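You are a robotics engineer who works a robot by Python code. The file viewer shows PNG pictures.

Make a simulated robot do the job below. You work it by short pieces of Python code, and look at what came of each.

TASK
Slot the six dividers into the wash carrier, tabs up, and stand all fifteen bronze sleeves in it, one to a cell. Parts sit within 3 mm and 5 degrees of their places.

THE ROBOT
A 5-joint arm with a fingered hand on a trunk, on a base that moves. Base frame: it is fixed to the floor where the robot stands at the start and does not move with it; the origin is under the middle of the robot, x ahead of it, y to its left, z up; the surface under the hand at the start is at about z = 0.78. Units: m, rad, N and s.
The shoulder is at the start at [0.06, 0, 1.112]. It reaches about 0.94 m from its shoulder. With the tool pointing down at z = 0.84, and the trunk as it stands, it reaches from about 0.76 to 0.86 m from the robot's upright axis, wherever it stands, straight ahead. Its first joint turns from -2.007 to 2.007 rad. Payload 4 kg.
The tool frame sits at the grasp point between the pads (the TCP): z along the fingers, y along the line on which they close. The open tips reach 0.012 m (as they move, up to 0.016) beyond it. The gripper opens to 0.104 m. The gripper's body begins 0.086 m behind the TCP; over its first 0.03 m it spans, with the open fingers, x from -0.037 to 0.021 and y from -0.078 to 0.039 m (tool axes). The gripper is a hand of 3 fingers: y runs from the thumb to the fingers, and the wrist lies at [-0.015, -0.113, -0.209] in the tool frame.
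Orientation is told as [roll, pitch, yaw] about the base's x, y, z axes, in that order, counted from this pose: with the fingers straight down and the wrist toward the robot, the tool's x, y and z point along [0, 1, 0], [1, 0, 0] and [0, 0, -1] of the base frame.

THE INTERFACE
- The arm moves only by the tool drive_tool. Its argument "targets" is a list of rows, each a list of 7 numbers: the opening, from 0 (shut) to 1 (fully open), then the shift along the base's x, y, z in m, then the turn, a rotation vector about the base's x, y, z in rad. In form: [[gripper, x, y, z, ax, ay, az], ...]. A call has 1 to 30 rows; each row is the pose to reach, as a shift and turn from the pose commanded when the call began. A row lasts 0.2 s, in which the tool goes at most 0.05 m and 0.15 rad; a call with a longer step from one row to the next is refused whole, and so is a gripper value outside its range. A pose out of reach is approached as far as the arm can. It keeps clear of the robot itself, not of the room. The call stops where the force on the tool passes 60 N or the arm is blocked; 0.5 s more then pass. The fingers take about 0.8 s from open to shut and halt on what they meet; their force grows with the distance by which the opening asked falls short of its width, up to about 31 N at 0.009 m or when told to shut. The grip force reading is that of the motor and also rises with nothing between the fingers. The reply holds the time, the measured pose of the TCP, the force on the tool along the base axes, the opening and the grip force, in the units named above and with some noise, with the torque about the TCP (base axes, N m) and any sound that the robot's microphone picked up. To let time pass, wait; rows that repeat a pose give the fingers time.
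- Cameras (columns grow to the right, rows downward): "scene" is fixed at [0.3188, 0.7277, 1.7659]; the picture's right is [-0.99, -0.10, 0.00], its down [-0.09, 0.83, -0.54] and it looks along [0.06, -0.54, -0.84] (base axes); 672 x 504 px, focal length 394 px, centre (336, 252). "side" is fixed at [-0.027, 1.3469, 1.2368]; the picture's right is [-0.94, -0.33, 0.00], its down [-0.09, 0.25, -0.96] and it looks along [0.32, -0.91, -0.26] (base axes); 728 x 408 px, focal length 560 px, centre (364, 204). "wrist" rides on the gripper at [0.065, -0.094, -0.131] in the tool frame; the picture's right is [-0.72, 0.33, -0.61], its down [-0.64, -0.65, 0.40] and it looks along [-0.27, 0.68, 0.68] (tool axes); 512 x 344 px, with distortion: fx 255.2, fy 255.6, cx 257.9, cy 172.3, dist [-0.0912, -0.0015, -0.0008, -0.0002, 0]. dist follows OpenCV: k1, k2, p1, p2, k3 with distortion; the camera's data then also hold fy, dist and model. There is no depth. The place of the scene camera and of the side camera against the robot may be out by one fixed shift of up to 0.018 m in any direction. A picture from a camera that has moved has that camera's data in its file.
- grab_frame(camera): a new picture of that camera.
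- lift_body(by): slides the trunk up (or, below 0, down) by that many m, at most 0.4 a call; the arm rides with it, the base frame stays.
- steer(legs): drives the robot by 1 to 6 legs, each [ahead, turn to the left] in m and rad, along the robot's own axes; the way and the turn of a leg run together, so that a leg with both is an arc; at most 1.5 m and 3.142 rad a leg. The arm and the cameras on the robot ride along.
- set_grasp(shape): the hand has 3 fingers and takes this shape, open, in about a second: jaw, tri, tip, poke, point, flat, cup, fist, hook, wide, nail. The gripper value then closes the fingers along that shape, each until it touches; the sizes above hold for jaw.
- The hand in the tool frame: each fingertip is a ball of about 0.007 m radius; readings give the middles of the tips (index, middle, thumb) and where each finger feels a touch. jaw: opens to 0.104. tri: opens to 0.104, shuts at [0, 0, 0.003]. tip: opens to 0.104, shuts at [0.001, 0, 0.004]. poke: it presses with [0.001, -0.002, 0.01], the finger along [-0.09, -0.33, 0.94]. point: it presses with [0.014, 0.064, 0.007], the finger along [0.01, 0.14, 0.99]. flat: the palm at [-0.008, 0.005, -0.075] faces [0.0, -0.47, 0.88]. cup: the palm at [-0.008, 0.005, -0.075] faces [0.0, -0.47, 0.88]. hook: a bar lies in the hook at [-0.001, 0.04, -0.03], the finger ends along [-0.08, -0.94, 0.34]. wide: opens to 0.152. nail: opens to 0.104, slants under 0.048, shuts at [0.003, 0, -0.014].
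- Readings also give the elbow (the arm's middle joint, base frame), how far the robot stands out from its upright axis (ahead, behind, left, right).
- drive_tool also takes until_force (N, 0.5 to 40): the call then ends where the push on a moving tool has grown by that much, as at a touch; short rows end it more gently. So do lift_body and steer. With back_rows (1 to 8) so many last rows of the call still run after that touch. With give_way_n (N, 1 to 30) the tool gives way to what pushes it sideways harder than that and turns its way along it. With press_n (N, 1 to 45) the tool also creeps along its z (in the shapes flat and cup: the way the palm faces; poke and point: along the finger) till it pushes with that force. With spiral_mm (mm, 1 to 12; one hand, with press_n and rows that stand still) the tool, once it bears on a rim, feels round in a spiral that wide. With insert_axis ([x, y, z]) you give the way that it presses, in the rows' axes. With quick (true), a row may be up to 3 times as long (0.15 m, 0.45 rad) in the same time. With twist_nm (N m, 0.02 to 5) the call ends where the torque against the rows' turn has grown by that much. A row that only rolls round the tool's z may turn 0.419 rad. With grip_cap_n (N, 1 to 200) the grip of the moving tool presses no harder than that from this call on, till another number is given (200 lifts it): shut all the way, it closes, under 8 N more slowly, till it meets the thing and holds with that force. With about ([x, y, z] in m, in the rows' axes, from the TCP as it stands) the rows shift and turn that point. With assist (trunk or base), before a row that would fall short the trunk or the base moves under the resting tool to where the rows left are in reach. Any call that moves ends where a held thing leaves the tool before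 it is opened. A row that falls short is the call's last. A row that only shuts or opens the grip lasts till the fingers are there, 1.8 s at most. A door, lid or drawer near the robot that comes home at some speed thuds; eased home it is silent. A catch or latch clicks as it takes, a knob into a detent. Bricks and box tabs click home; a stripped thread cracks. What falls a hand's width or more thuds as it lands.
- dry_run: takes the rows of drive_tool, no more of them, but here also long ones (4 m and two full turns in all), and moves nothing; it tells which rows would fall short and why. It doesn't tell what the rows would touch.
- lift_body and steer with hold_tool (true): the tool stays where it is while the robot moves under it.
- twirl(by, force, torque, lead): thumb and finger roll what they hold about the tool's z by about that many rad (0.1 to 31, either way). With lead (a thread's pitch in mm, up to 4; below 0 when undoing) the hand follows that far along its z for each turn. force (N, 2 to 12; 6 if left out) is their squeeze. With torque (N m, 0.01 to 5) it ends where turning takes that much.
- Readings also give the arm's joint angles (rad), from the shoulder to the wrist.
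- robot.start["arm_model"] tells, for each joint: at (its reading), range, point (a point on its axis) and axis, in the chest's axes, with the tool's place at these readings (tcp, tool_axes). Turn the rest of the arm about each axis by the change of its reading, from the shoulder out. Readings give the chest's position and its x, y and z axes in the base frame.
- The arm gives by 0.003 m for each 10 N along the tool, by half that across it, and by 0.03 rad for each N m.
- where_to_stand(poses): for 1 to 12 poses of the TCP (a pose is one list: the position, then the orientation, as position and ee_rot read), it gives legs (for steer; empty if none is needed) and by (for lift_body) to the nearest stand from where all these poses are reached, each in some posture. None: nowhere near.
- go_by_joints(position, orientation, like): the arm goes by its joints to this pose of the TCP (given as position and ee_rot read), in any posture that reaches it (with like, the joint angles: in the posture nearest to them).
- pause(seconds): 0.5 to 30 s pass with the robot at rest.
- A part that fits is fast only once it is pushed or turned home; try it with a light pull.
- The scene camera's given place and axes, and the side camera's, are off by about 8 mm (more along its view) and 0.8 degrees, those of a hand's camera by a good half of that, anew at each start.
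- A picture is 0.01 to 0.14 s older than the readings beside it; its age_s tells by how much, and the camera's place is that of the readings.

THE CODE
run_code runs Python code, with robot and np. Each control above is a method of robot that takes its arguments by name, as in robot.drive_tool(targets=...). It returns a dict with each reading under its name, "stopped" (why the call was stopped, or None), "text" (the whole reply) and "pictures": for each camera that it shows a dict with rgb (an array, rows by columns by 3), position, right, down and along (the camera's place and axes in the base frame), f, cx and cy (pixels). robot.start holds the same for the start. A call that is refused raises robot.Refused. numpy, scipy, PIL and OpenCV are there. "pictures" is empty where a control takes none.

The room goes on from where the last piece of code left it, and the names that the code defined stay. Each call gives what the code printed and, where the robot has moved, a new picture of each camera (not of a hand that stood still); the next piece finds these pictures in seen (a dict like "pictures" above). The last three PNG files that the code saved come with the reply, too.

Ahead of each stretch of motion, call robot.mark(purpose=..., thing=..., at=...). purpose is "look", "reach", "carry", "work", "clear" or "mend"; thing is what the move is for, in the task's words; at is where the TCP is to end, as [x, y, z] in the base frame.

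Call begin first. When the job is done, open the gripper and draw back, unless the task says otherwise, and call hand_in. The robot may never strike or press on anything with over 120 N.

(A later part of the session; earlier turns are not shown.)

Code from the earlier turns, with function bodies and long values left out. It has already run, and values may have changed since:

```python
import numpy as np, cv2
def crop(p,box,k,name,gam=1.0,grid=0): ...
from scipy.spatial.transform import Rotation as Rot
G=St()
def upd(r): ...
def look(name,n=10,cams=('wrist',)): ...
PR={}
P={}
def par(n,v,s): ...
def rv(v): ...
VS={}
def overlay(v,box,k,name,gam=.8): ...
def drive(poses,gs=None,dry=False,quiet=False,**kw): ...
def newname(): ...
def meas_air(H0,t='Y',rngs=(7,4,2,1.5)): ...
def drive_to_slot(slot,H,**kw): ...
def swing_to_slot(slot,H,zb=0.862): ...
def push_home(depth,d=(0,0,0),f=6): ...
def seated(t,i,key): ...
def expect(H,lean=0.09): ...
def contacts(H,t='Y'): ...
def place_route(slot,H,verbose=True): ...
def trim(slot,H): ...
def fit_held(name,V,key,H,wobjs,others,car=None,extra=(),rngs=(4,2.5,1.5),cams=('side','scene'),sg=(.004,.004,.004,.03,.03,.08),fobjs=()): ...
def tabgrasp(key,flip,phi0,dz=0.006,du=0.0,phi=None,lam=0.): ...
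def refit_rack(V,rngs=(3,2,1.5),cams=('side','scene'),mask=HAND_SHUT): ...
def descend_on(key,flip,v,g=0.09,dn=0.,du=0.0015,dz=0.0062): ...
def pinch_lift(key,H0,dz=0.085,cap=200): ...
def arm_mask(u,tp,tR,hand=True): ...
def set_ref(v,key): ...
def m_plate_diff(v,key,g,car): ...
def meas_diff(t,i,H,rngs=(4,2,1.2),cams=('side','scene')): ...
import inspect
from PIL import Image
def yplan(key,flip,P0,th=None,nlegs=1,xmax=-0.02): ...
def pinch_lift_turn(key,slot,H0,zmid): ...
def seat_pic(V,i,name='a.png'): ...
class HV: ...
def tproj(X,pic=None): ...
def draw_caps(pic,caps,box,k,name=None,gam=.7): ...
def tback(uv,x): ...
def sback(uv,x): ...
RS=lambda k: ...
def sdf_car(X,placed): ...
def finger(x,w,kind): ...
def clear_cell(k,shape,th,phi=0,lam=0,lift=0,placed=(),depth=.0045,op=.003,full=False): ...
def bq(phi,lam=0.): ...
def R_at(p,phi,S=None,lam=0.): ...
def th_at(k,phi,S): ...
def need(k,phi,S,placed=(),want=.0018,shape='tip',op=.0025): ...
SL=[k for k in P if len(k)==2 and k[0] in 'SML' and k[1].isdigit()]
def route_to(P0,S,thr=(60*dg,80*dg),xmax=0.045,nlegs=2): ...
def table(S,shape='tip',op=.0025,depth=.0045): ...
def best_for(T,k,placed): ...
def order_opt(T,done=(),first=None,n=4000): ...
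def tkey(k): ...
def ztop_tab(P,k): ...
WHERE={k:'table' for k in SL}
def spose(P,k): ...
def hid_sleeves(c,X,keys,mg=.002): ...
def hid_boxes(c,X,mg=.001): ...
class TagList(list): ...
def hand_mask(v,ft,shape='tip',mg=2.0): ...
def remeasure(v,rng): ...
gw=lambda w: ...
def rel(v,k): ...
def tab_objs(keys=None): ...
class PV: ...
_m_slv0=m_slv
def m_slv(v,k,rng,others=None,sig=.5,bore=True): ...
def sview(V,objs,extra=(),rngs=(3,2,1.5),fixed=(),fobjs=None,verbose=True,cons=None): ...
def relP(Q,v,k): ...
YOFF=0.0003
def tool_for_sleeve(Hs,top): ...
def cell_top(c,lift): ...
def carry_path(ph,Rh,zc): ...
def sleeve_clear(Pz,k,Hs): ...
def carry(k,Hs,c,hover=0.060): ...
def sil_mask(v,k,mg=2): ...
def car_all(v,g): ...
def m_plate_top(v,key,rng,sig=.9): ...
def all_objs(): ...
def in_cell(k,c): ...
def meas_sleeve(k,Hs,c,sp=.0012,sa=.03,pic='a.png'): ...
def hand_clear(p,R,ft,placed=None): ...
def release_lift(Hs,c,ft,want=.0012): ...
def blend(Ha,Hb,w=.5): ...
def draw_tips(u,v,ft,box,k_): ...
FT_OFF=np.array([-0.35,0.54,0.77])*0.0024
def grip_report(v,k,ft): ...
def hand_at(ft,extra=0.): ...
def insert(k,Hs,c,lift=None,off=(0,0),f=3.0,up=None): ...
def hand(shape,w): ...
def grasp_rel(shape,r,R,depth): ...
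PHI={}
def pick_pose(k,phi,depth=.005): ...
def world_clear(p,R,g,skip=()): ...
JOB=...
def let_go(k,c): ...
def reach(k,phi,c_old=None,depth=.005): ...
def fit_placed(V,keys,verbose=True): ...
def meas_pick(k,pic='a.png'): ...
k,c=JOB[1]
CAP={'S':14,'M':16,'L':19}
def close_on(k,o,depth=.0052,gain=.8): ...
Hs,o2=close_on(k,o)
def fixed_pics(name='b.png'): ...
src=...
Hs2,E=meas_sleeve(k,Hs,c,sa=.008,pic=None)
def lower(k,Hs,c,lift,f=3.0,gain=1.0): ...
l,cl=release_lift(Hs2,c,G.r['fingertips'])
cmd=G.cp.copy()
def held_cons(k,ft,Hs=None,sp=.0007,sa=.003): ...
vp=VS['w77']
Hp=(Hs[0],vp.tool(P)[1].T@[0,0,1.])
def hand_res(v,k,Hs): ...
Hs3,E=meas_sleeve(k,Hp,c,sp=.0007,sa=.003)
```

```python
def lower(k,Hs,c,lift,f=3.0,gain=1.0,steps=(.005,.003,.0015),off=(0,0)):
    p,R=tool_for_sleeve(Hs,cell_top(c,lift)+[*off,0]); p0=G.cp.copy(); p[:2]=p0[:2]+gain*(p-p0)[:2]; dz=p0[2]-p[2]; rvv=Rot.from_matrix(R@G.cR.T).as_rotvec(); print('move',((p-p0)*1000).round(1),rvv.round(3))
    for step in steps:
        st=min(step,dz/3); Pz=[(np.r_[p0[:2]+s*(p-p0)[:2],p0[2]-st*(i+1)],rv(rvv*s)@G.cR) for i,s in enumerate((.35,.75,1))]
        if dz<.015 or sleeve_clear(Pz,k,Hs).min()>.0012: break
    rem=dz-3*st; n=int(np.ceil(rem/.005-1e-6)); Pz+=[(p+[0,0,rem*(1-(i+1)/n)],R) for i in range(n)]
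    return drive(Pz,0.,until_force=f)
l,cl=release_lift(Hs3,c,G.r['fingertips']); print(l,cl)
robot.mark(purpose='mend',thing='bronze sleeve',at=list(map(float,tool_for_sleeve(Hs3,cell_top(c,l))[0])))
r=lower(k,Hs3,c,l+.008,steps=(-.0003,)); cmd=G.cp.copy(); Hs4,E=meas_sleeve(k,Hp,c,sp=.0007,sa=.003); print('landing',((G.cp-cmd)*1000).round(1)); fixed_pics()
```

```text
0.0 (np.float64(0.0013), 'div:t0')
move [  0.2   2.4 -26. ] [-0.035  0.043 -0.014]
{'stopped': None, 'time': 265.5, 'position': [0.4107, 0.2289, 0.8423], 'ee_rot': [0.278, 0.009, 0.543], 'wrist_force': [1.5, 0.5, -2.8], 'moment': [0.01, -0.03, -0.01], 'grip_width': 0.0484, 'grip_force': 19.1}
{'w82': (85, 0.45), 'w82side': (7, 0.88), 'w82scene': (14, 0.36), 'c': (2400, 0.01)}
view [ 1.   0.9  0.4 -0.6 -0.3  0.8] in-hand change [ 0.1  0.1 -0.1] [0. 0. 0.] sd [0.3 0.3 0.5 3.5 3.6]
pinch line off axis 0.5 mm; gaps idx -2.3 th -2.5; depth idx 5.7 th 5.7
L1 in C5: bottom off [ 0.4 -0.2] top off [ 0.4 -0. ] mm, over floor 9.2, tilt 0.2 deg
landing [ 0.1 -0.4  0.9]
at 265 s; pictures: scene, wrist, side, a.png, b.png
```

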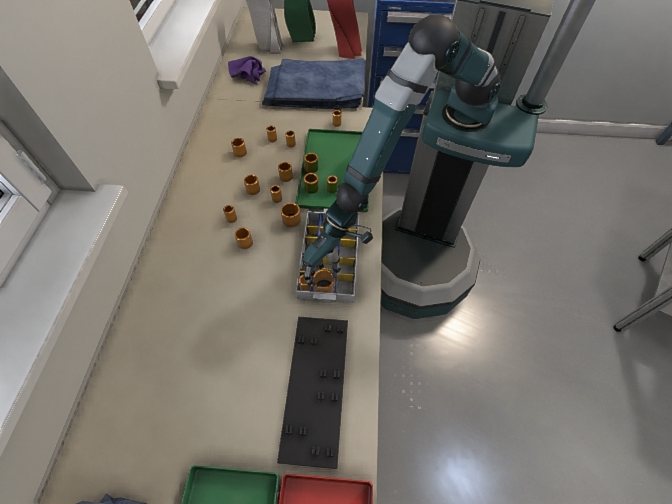

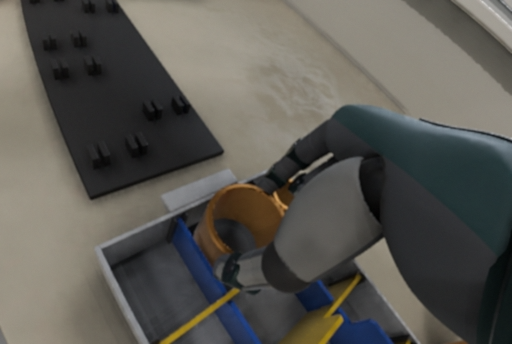

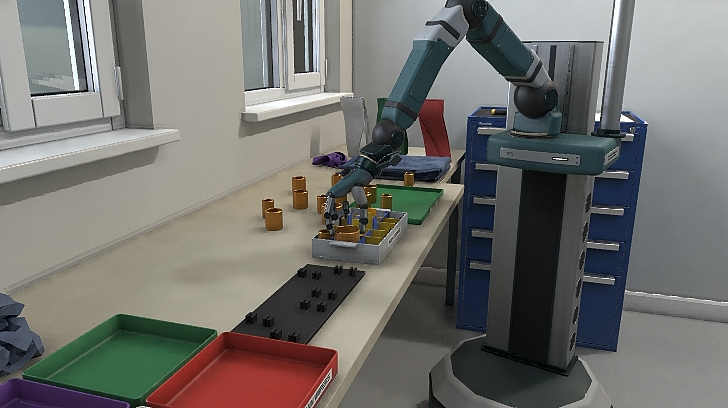

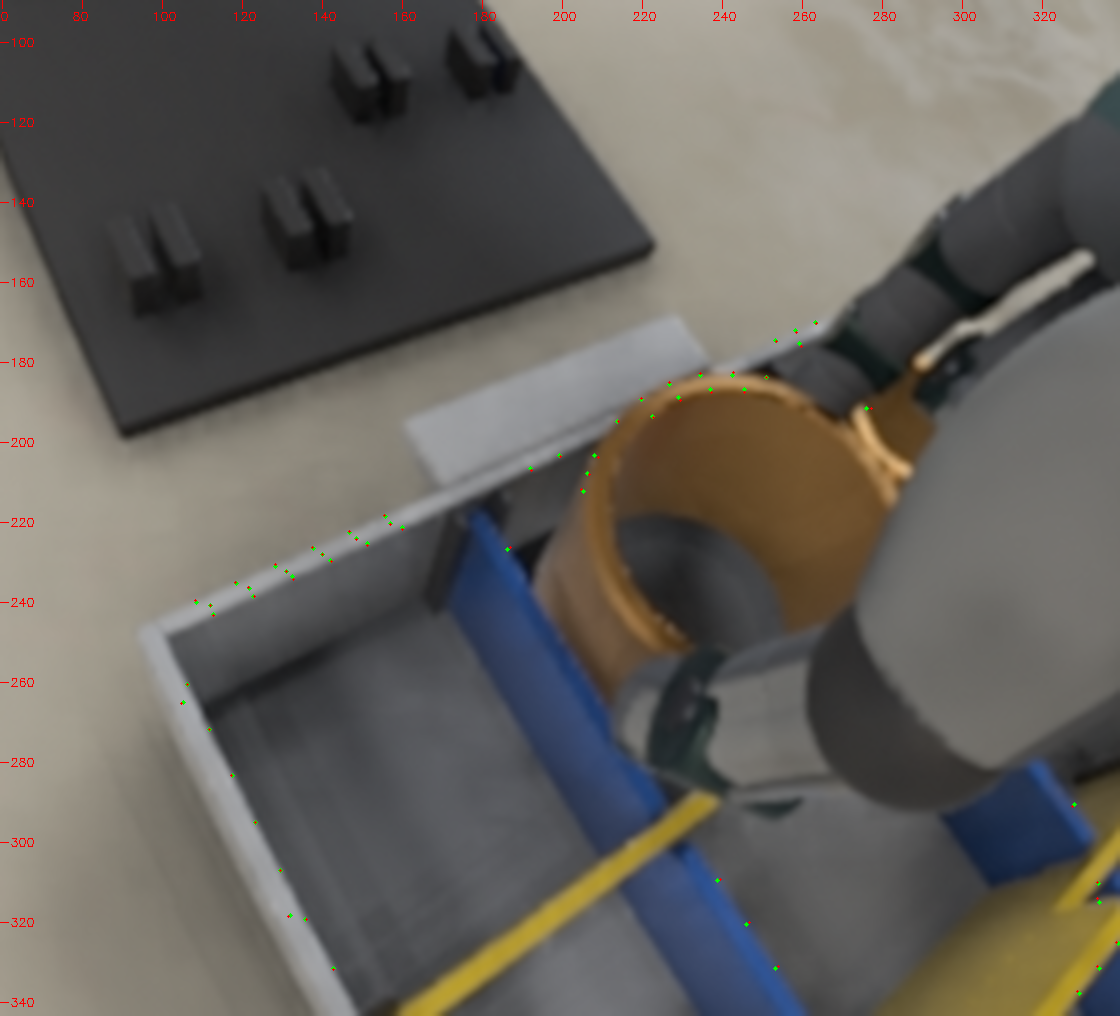

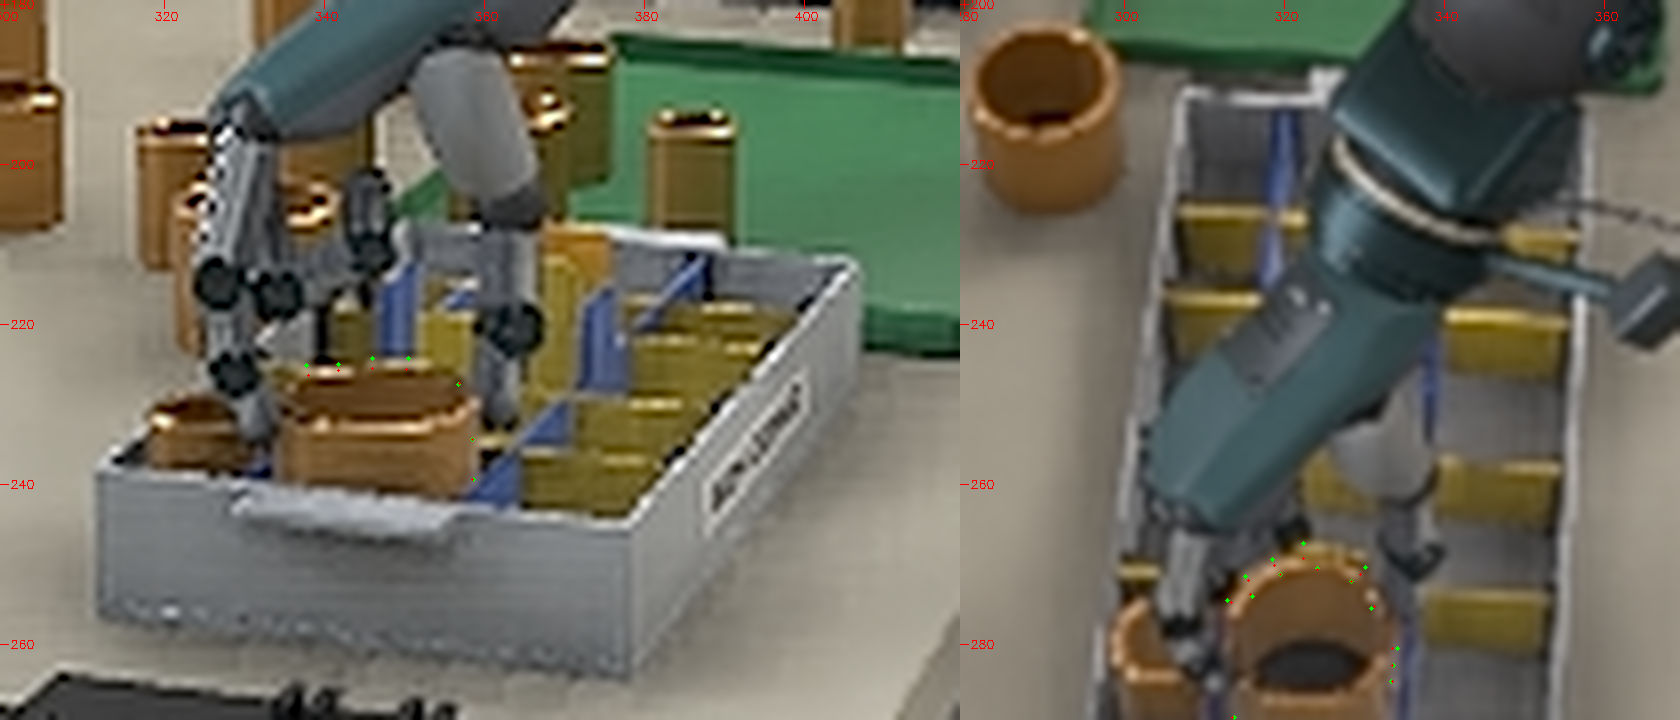

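```python
def set_down(k,Hs,c):
    l,cl=release_lift(Hs,c,G.r['fingertips']); print('release lift',l,cl); r=lower(k,Hs,c,l)
    Hn,E=meas_sleeve(k,Hs,c,sp=.0007,sa=.003,pic=None); print('hand clearance',hand_clear(G.cp,G.cR,r['fingertips']),'mean force',G.V['wrist']['r'].get('mean force'),r.get('touch')); return l,E
def close_on(k,o,depth=.0052,gain=.9):
    lat,gap,dep=o; R=G.cR; y=R[:,1]*[1,1,0]; y/=np.linalg.norm(y); x=np.array([-y[1],y[0],0])
    d=x*lat+y*((gap[1]-gap[0])/2-YOFF)+np.array([0,0,dep.min()-depth]); need_=abs(lat)>.0014 or abs(d@y)>.0022 or not(.0042<dep.min()<.0066)
    print('correction',(d*1000).round(1),'used' if need_ else 'not needed')
    if need_: r=drive([(G.cp+gain*d,G.cR),(G.cp+gain*d,G.cR)],[G.g,0.],grip_cap_n=CAP[k[0]],quiet=True)
    else: r=robot.drive_tool(targets=[[0.,0,0,0,0,0,0]],grip_cap_n=CAP[k[0]]); upd(r); G.g=0.
    print(r['stopped'],r['grip_width'],r['grip_force'],r['wrist_force'],r['fingertips'],r.get('touch'))
    V=look('cl'+k,10); t,_=spose(P,k); WHERE[k]='free'; par(tkey(k),np.r_[t,0,0],[.003,.003,.0005,.003,.003]); cmd=G.cp.copy()
    v=sview(V,tab_objs()+[lambda v,g:m_slv(v,k,g)],[tkey(k)],cons=held_cons(k,r['fingertips']),verbose=False); print('view',(P['v'+v.name]*1000).round(1),'moved',((P[tkey(k)]-PR[tkey(k)][0])*1000).round(1),'landing',((v.tool(P)[0]-cmd)*1000).round(1))
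    o=grip_report(v,k,r['fingertips']); G.cp,G.cR=v.tool(P); G.vp=v; Hs=rel(v,k); G.res0=hand_res(v,k,Hs); return Hs,o
def hover_for(c): return 0.062 if c[0]=='C' or c[1]=='3' else 0.055
def compare(name='c.png'):
    box=(170,160,310,300); a=crop(G.vp.pic,box,5,None,gam=.7); b=crop(G.v.pic,box,5,None,gam=.7)
    k_=[q for q in SL if WHERE[q]=='free'][0]
    for f,sel,m,n,s_ in G.vp.meas[-2:]:
        for u in m:
            for im in(a,b): cv2.circle(im,tuple(((u-box[:2]+.5)*5).astype(int).tolist()),2,(0,255,0),-1)
    Image.fromarray(np.hstack([a,b])).save(name)
def fetch(i):
    k0,c0_=JOB[i-1]; k,c=JOB[i]; let_go(k0,c0_); r=reach(k,PHI[c],c0_); assert not r['stopped']
    o=meas_pick(k,pic=None); Vp=G.V; assert abs(o[0])<.005 and o[1].min()>0
    fit_placed(Vp,[k0]); Hs,o=close_on(k,o); G.Hs=Hs; assert abs(o[0])<.0025 and o[2].min()>.0035
    r=carry(k,Hs,c,hover=hover_for(c)); assert not r['stopped']; return at_hover(k,c)
def at_hover(k,c):
    cmd=G.cp.copy(); Hn,E=meas_sleeve(k,G.Hs,c,sp=.0007,sa=.003); print('landing',((G.cp-cmd)*1000).round(1)); res=hand_res(G.v,k,G.Hs)
    print('outline change px',{i:round(res[i]-G.res0[i],1) for i in res if i in G.res0}); fixed_pics(); compare(); print('release',release_lift(Hn,c,G.r['fingertips'])); return k,c,Hn
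robot.mark(purpose='carry',thing='bronze sleeve',at=list(map(float,G.cp-[0,0,.009])))
l,E=set_down(k,Hs4,c); assert E[2]<l+.0025 and np.hypot(*E[0])<.0025
k,c,Hn=fetch(2)
```

```text
release lift 0.0005 (np.float64(0.0014), 'F5:i1')
move [-0.4  0.  -8.7] [ 0.003  0.001 -0.003]
{'stopped': 'stopped in row 3: the force on the tool changed by as much as was aske', 'time': 266.9, 'position': [0.4111, 0.229, 0.836], 'ee_rot': [0.28, 0.007, 0.543], 'wrist_force': [0.2, 0.3, -2.0], 'moment': [-0.02, -0.01, -0.02], 'grip_width': 0.0484, 'grip_force': 19.0}
{'w83': (84, 0.5), 'w83side': (4, 0.68), 'w83scene': (14, 0.63), 'c': (2400, 0.0)}
view [-1.3  2.2 -1.4  0.2  0.2  0.1] in-hand change [-0.1 -0.1 -0. ] [0.001 0.    0.   ] sd [0.3 0.3 0.5 3.5 3.6]
pinch line off axis 0.4 mm; gaps idx -2.2 th -2.6; depth idx 5.7 th 5.7
L1 in C5: bottom off [0.6 0.9] top off [0.5 1. ] mm, over floor 1.4, tilt 0.2 deg
hand clearance (np.float64(0.0021), 'F5:i1') mean force None [[0.0, 0.0273, 0.0035], None, [0.0004, -0.0282, 0.0031]]
{'stopped': None, 'time': 267.9, 'position': [0.4113, 0.2294, 0.8349], 'ee_rot': [0.278, 0.007, 0.543], 'wrist_force': [-0.3, 0.3, -0.1], 'moment': [0.02, 0.0, 0.04], 'grip_width': 0.0601, 'grip_force': 0.0, 'fingertips': [[0.0003, 0.0364, 0.0039], [-0.0092, -0.0025, -0.0591], [-0.0003, -0.0392, 0.0026]]}
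{'mean force': [-0.49, 0.47, -0.03], 'touch': [[-0.0058, 0.0409, -0.0046], None, None]}
21 rows; clear [(4, 'F5'), (8, 'F5'), (9, 'M1'), (6, 'M1'), (6, 'M1')] elbow 1.93
{'stopped': None, 'time': 272.5, 'position': [0.7673, -0.2736, 0.8276], 'ee_rot': [0.039, -0.002, -0.083], 'wrist_force': [-0.7, -0.1, 0.9], 'moment': [-0.01, 0.02, 0.03], 'grip_width': 0.0558, 'grip_force': 0.0}
[[-0.0006, 0.0334, 0.0041], [-0.0089, -0.0042, -0.0484], [-0.0004, -0.0363, 0.0033]] None
{'w84': (29, 0.3)}
view [ 0.4 -0.9 -0.3  0.1 -0.4 -0. ] eb [0.0002] sleeve [-0.4  0.9] landing [-0.8 -2.2  0.3]
pinch line off axis 3.7 mm; gaps idx 4.8 th 8.6; depth idx 5.7 th 5.2
{'plside': (6, 0.67), 'plscene': (17, 0.71)}
L1 in C5: bottom off [ 0.  -1.6] top off [ 0.  -1.5] mm, over floor 0.7, tilt 0.1 deg
correction [ 1.9  3.6 -0. ] used
None 0.0385 15.6 [0.1, -0.1, 0.7] [[-0.0006, 0.0259, 0.0043], [-0.0087, -0.0034, -0.0537], [0.0009, -0.0265, 0.0027]] [[0.0004, 0.0218, 0.0039], None, [0.0002, -0.022, 0.0033]]
view [ 0.  -0.1  1.3  0.2 -1.   0. ] moved [-0.1  1.  -0.3  2.2  0.5] landing [ 0.2  0.8 -0.8]
pinch line off axis -0.1 mm; gaps idx -1.2 th -3.1; depth idx 6.5 th 5.0
20 rows, clearance 0.0106 elbow 1.26 2.02
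{'stopped': None, 'time': 278.5, 'position': [0.3555, 0.2269, 0.8869], 'ee_rot': [0.038, 0.0, 0.942], 'wrist_force': [-0.1, -0.6, -1.3], 'moment': [0.0, 0.01, 0.0], 'grip_width': 0.0378, 'grip_force': 16.5}
[[-0.0006, 0.0259, 0.0043], [-0.0093, -0.0022, -0.0589], [0.0009, -0.0265, 0.0027]] [[-0.0005, 0.0213, 0.004], None, [0.0001, -0.0224, 0.0024]]
{'w86': (111, 0.33), 'w86side': (8, 0.23), 'w86scene': (11, 0.17), 'c': (2400, 0.03)}
view [-0.8  1.2 -0.4 -1.  -2.2  0.4] in-hand change [ 0.5 -0.3  1.3] [-0.001  0.002 -0.   ] sd [0.3 0.3 0.5 3.1 3.3]
pinch line off axis 0.4 mm; gaps idx -0.9 th -3.4; depth idx 5.1 th 3.8
M1 in N5: bottom off [ 1.2 -2.3] top off [ 1.1 -2. ] mm, over floor 51.9, tilt 0.5 deg
landing [ 1.8 -2.  -1.9]
outline change px {8: 0.3, 14: -0.8, 15: -1.0, 16: 0.6, 17: 1.1, 18: 1.5, 19: 1.6, 20: 1.7, 21: 1.6, 22: 1.4, 23: 1.4, 24: 1.2, 25: 1.2, 26: 1.4, 27: 1.1, 37: -0.3, 38: 0.3, 39: -0.1, 40: 0.2, 41: 0.6, 42: 0.7, 43: 0.5}
release (np.float64(0.002), (np.float64(0.0013), 'rib:i0'))
at 278 s; pictures: scene, wrist, side, a.png, b.png, c.png
```

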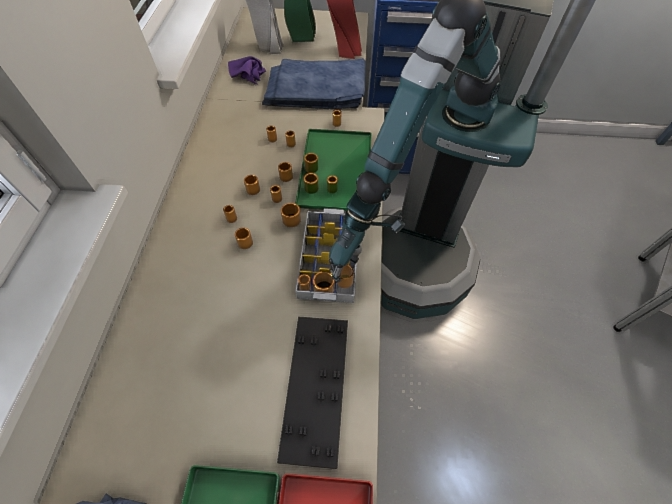

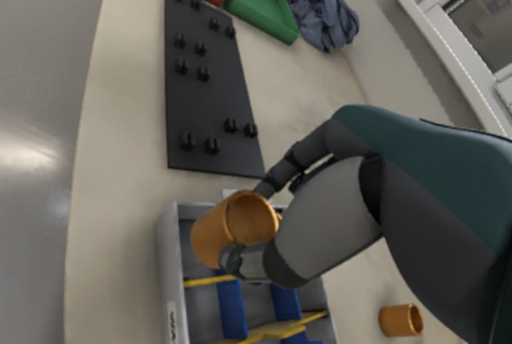

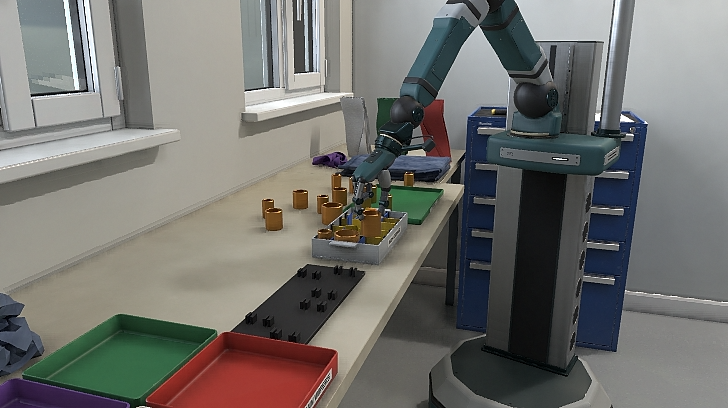

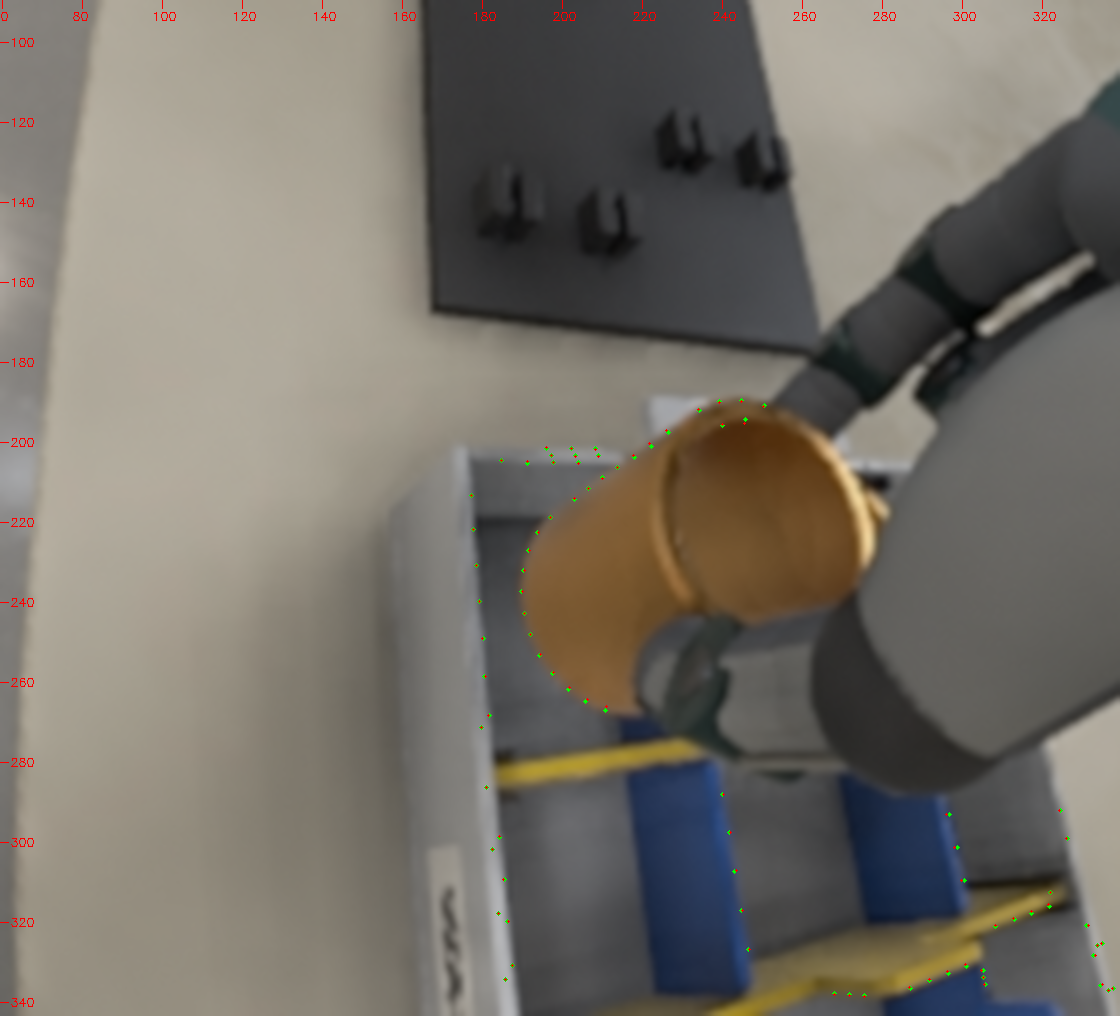

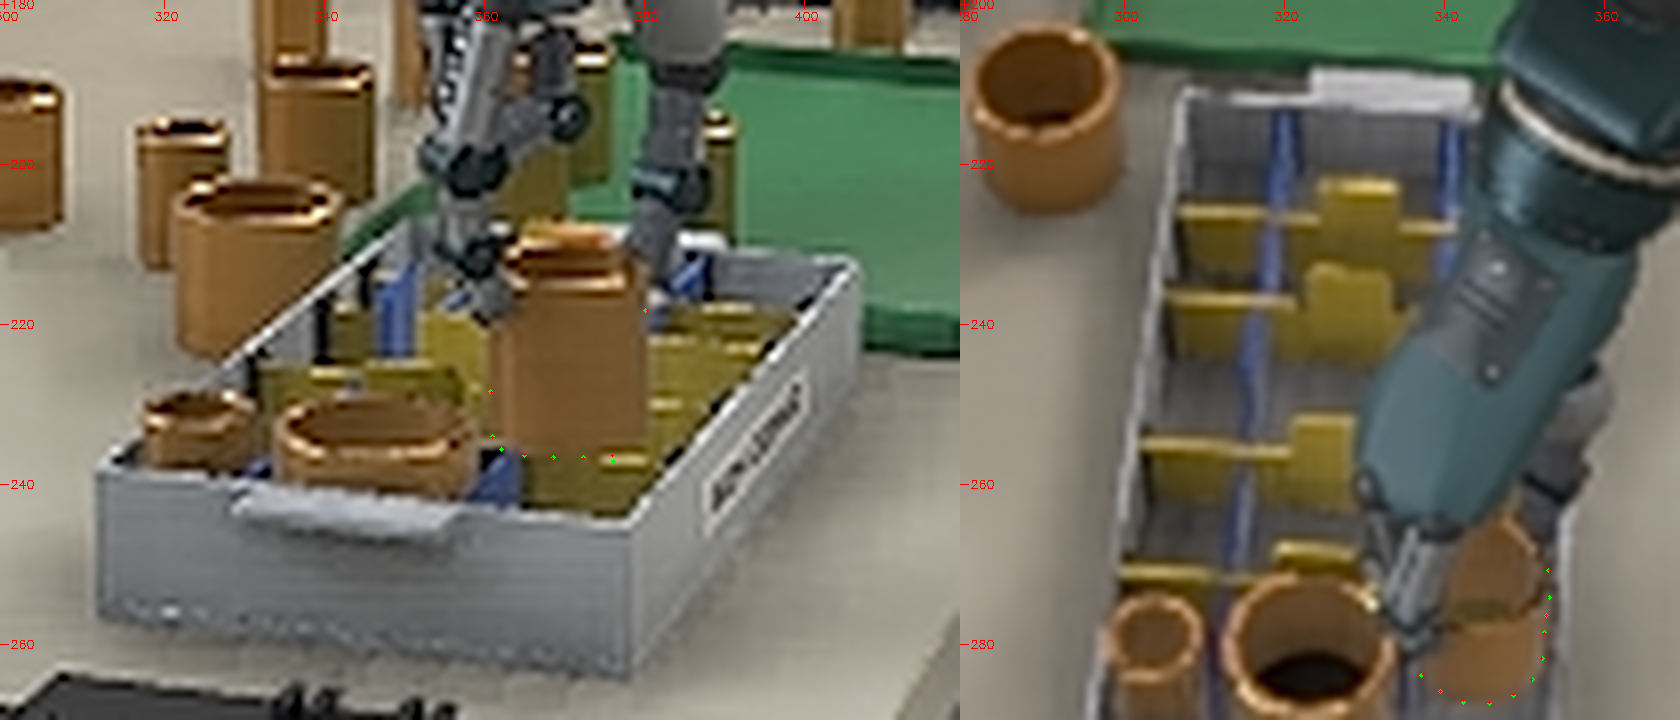

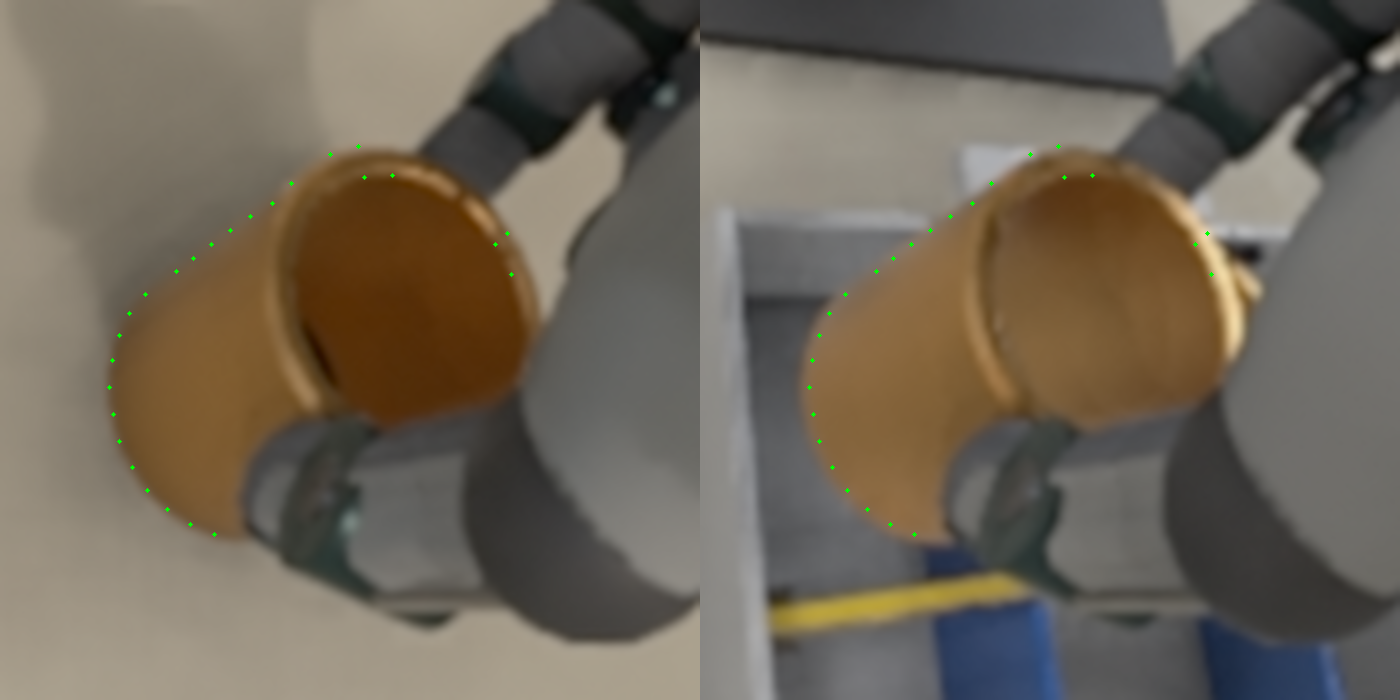

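```python
par(tkey('S1'),P[tkey('S1')],[.003,.003,.0005,.005,.005]); par(tkey('L1'),P[tkey('L1')],[.003,.003,.0005,.005,.005]); vs=fit_placed(G.V,['S1','L1'])
l,E=set_down(k,Hn,c); fixed_pics(); overlay(G.v,(60,90,340,344),4,'a.png');
```

```text
{'plside': (15, 0.2), 'plscene': (29, 0.53)}
S1 in F5: bottom off [ 1.5 -0.1] top off [1.4 0. ] mm, over floor 1.0, tilt 0.1 deg
L1 in C5: bottom off [ 0.5 -2.3] top off [ 0.4 -2.2] mm, over floor 0.9, tilt 0.1 deg
release lift 0.002 (np.float64(0.0013), 'rib:i0')
move [ -1.2   1.9 -49.8] [ 0.008  0.002 -0.001]
{'stopped': None, 'time': 280.8, 'position': [0.3509, 0.2297, 0.8396], 'ee_rot': [0.042, -0.007, 0.943], 'wrist_force': [1.2, -1.0, -2.8], 'moment': [0.02, 0.02, -0.01], 'grip_width': 0.0378, 'grip_force': 15.8}
{'w87': (58, 0.44), 'w87side': (2, 1.06), 'w87scene': (5, 0.37), 'c': (2400, 0.0)}
view [-0.9  1.1 -0.9 -0.8 -2.5  0.3] in-hand change [-0.6  1.4 -0.6] [ 0. -0.  0.] sd [0.4 0.4 0.6 3.2 3.5]
pinch line off axis -0.2 mm; gaps idx -2.4 th -1.9; depth idx 5.8 th 4.4
M1 in N5: bottom off [-0.6  3.1] top off [-0.6  3.1] mm, over floor 4.6, tilt 0.0 deg
hand clearance (np.float64(0.002), 'wall:i0') mean force None [[-0.0002, 0.0223, 0.0032], None, [-0.0003, -0.0225, 0.0036]]
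at 281 s; pictures: scene, wrist, side, b.png, a.png
```

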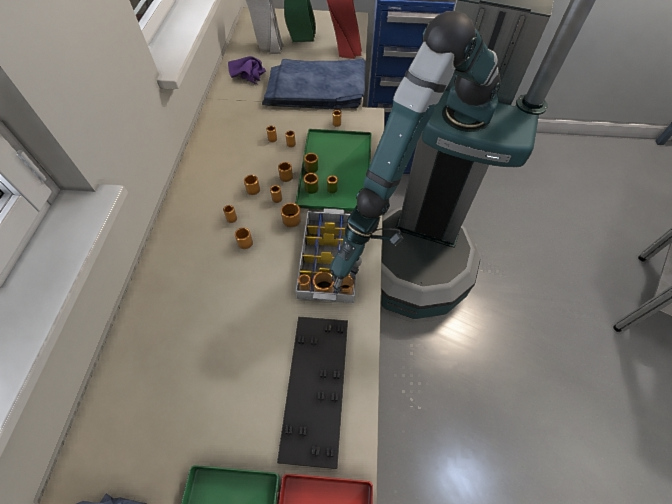

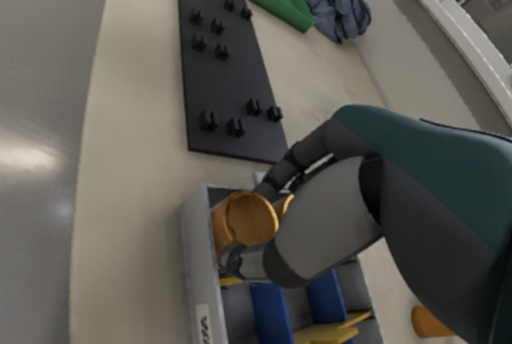

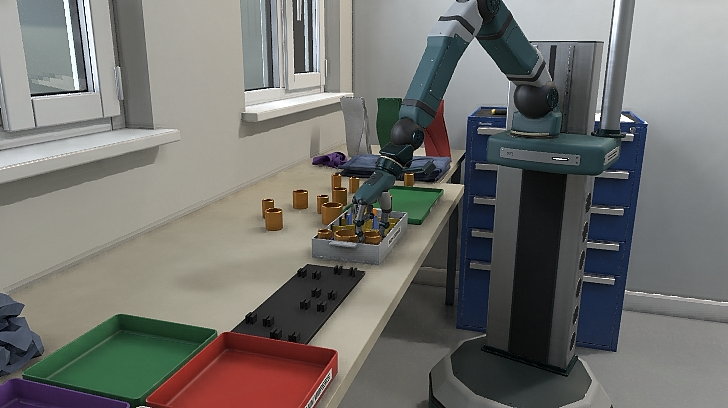

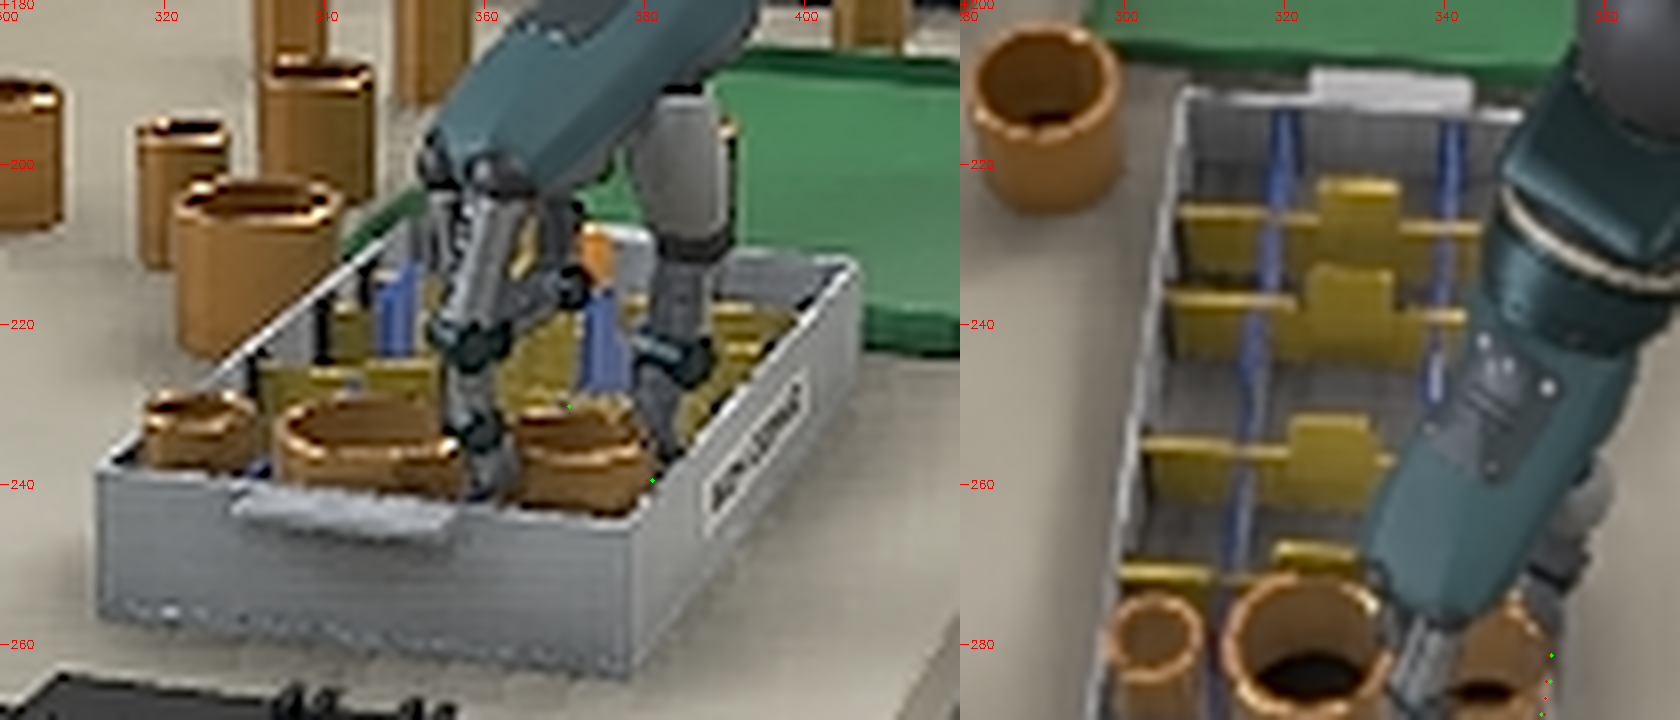

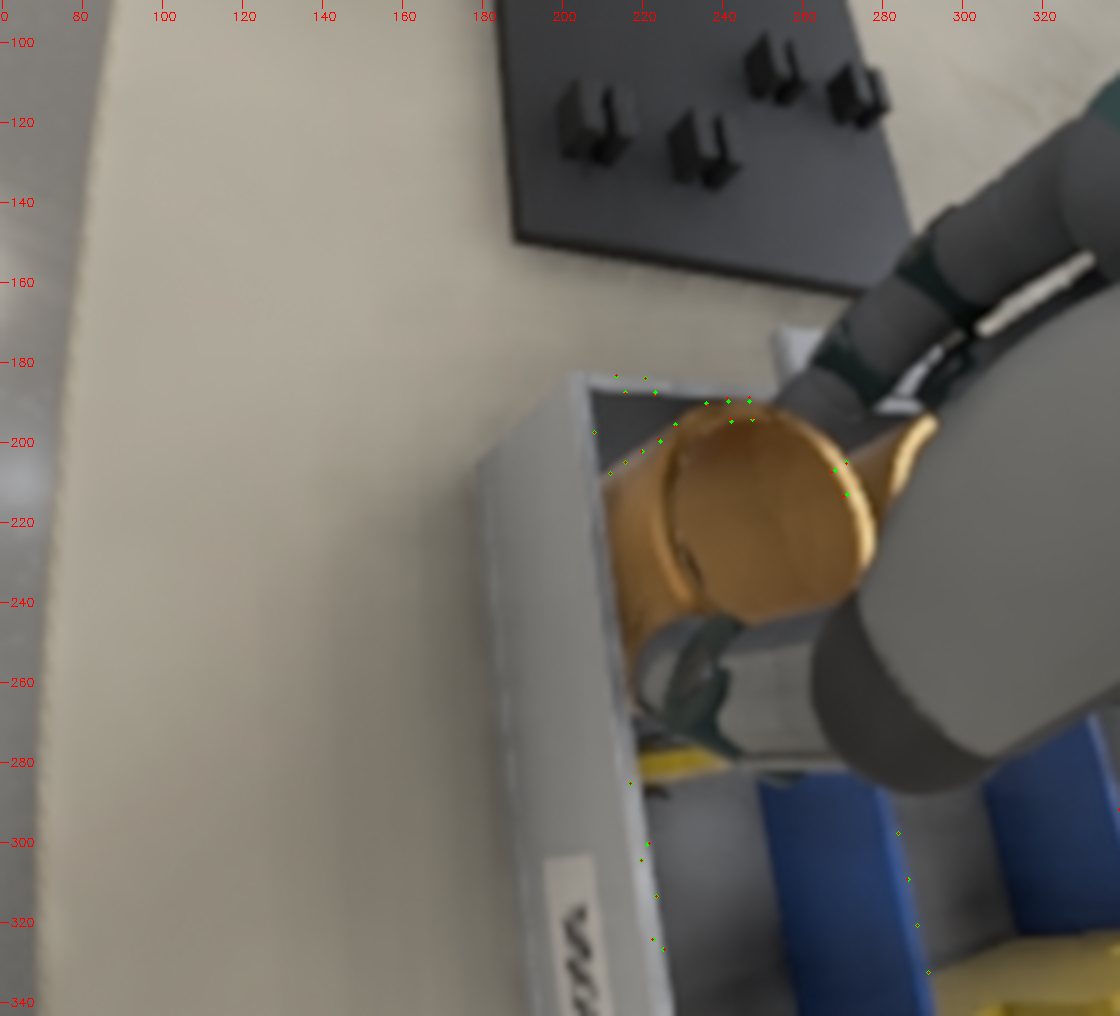

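```python
Hm=((G.Hs[0]+Hn[0]+rel(G.v,k)[0])/3,G.Hs[1]); print(G.Hs[0],Hn[0],rel(G.v,k)[0])
l,E=set_down(k,Hm,c); fixed_pics(); overlay(G.v,(60,90,340,344),4,'a.png');
```

```text
[-0.0005  0.0001 -0.0004] [-0.0001 -0.0002  0.0009] [-0.0007  0.0013  0.0003]
release lift 0.0025 (np.float64(0.0012), 'rib:i0')
move [ 1.4 -2.6 -2.1] [-0.001  0.002 -0.002]
{'stopped': None, 'time': 281.7, 'position': [0.3519, 0.2291, 0.8355], 'ee_rot': [0.043, -0.008, 0.937], 'wrist_force': [0.1, -0.7, -1.9], 'moment': [0.03, -0.01, 0.0], 'grip_width': 0.0378, 'grip_force': 16.1}
{'w88': (59, 0.44), 'w88side': (3, 0.52), 'w88scene': (6, 0.24), 'c': (2400, 0.01)}
view [-0.6  1.6 -0.3 -0.1 -1.5  0.6] in-hand change [-0.3  0.7 -0.3] [-0. -0. -0.] sd [0.4 0.3 0.5 3.3 3.5]
pinch line off axis -0.2 mm; gaps idx -2.3 th -2.0; depth idx 6.1 th 4.7
M1 in N5: bottom off [1.1 1.9] top off [1.1 1.7] mm, over floor 2.6, tilt 0.2 deg
hand clearance (np.float64(0.001), 'wall:i0') mean force None [[-0.0004, 0.0221, 0.0041], None, [0.0, -0.022, 0.0027]]
at 282 s; pictures: scene, wrist, side, b.png, a.png
```

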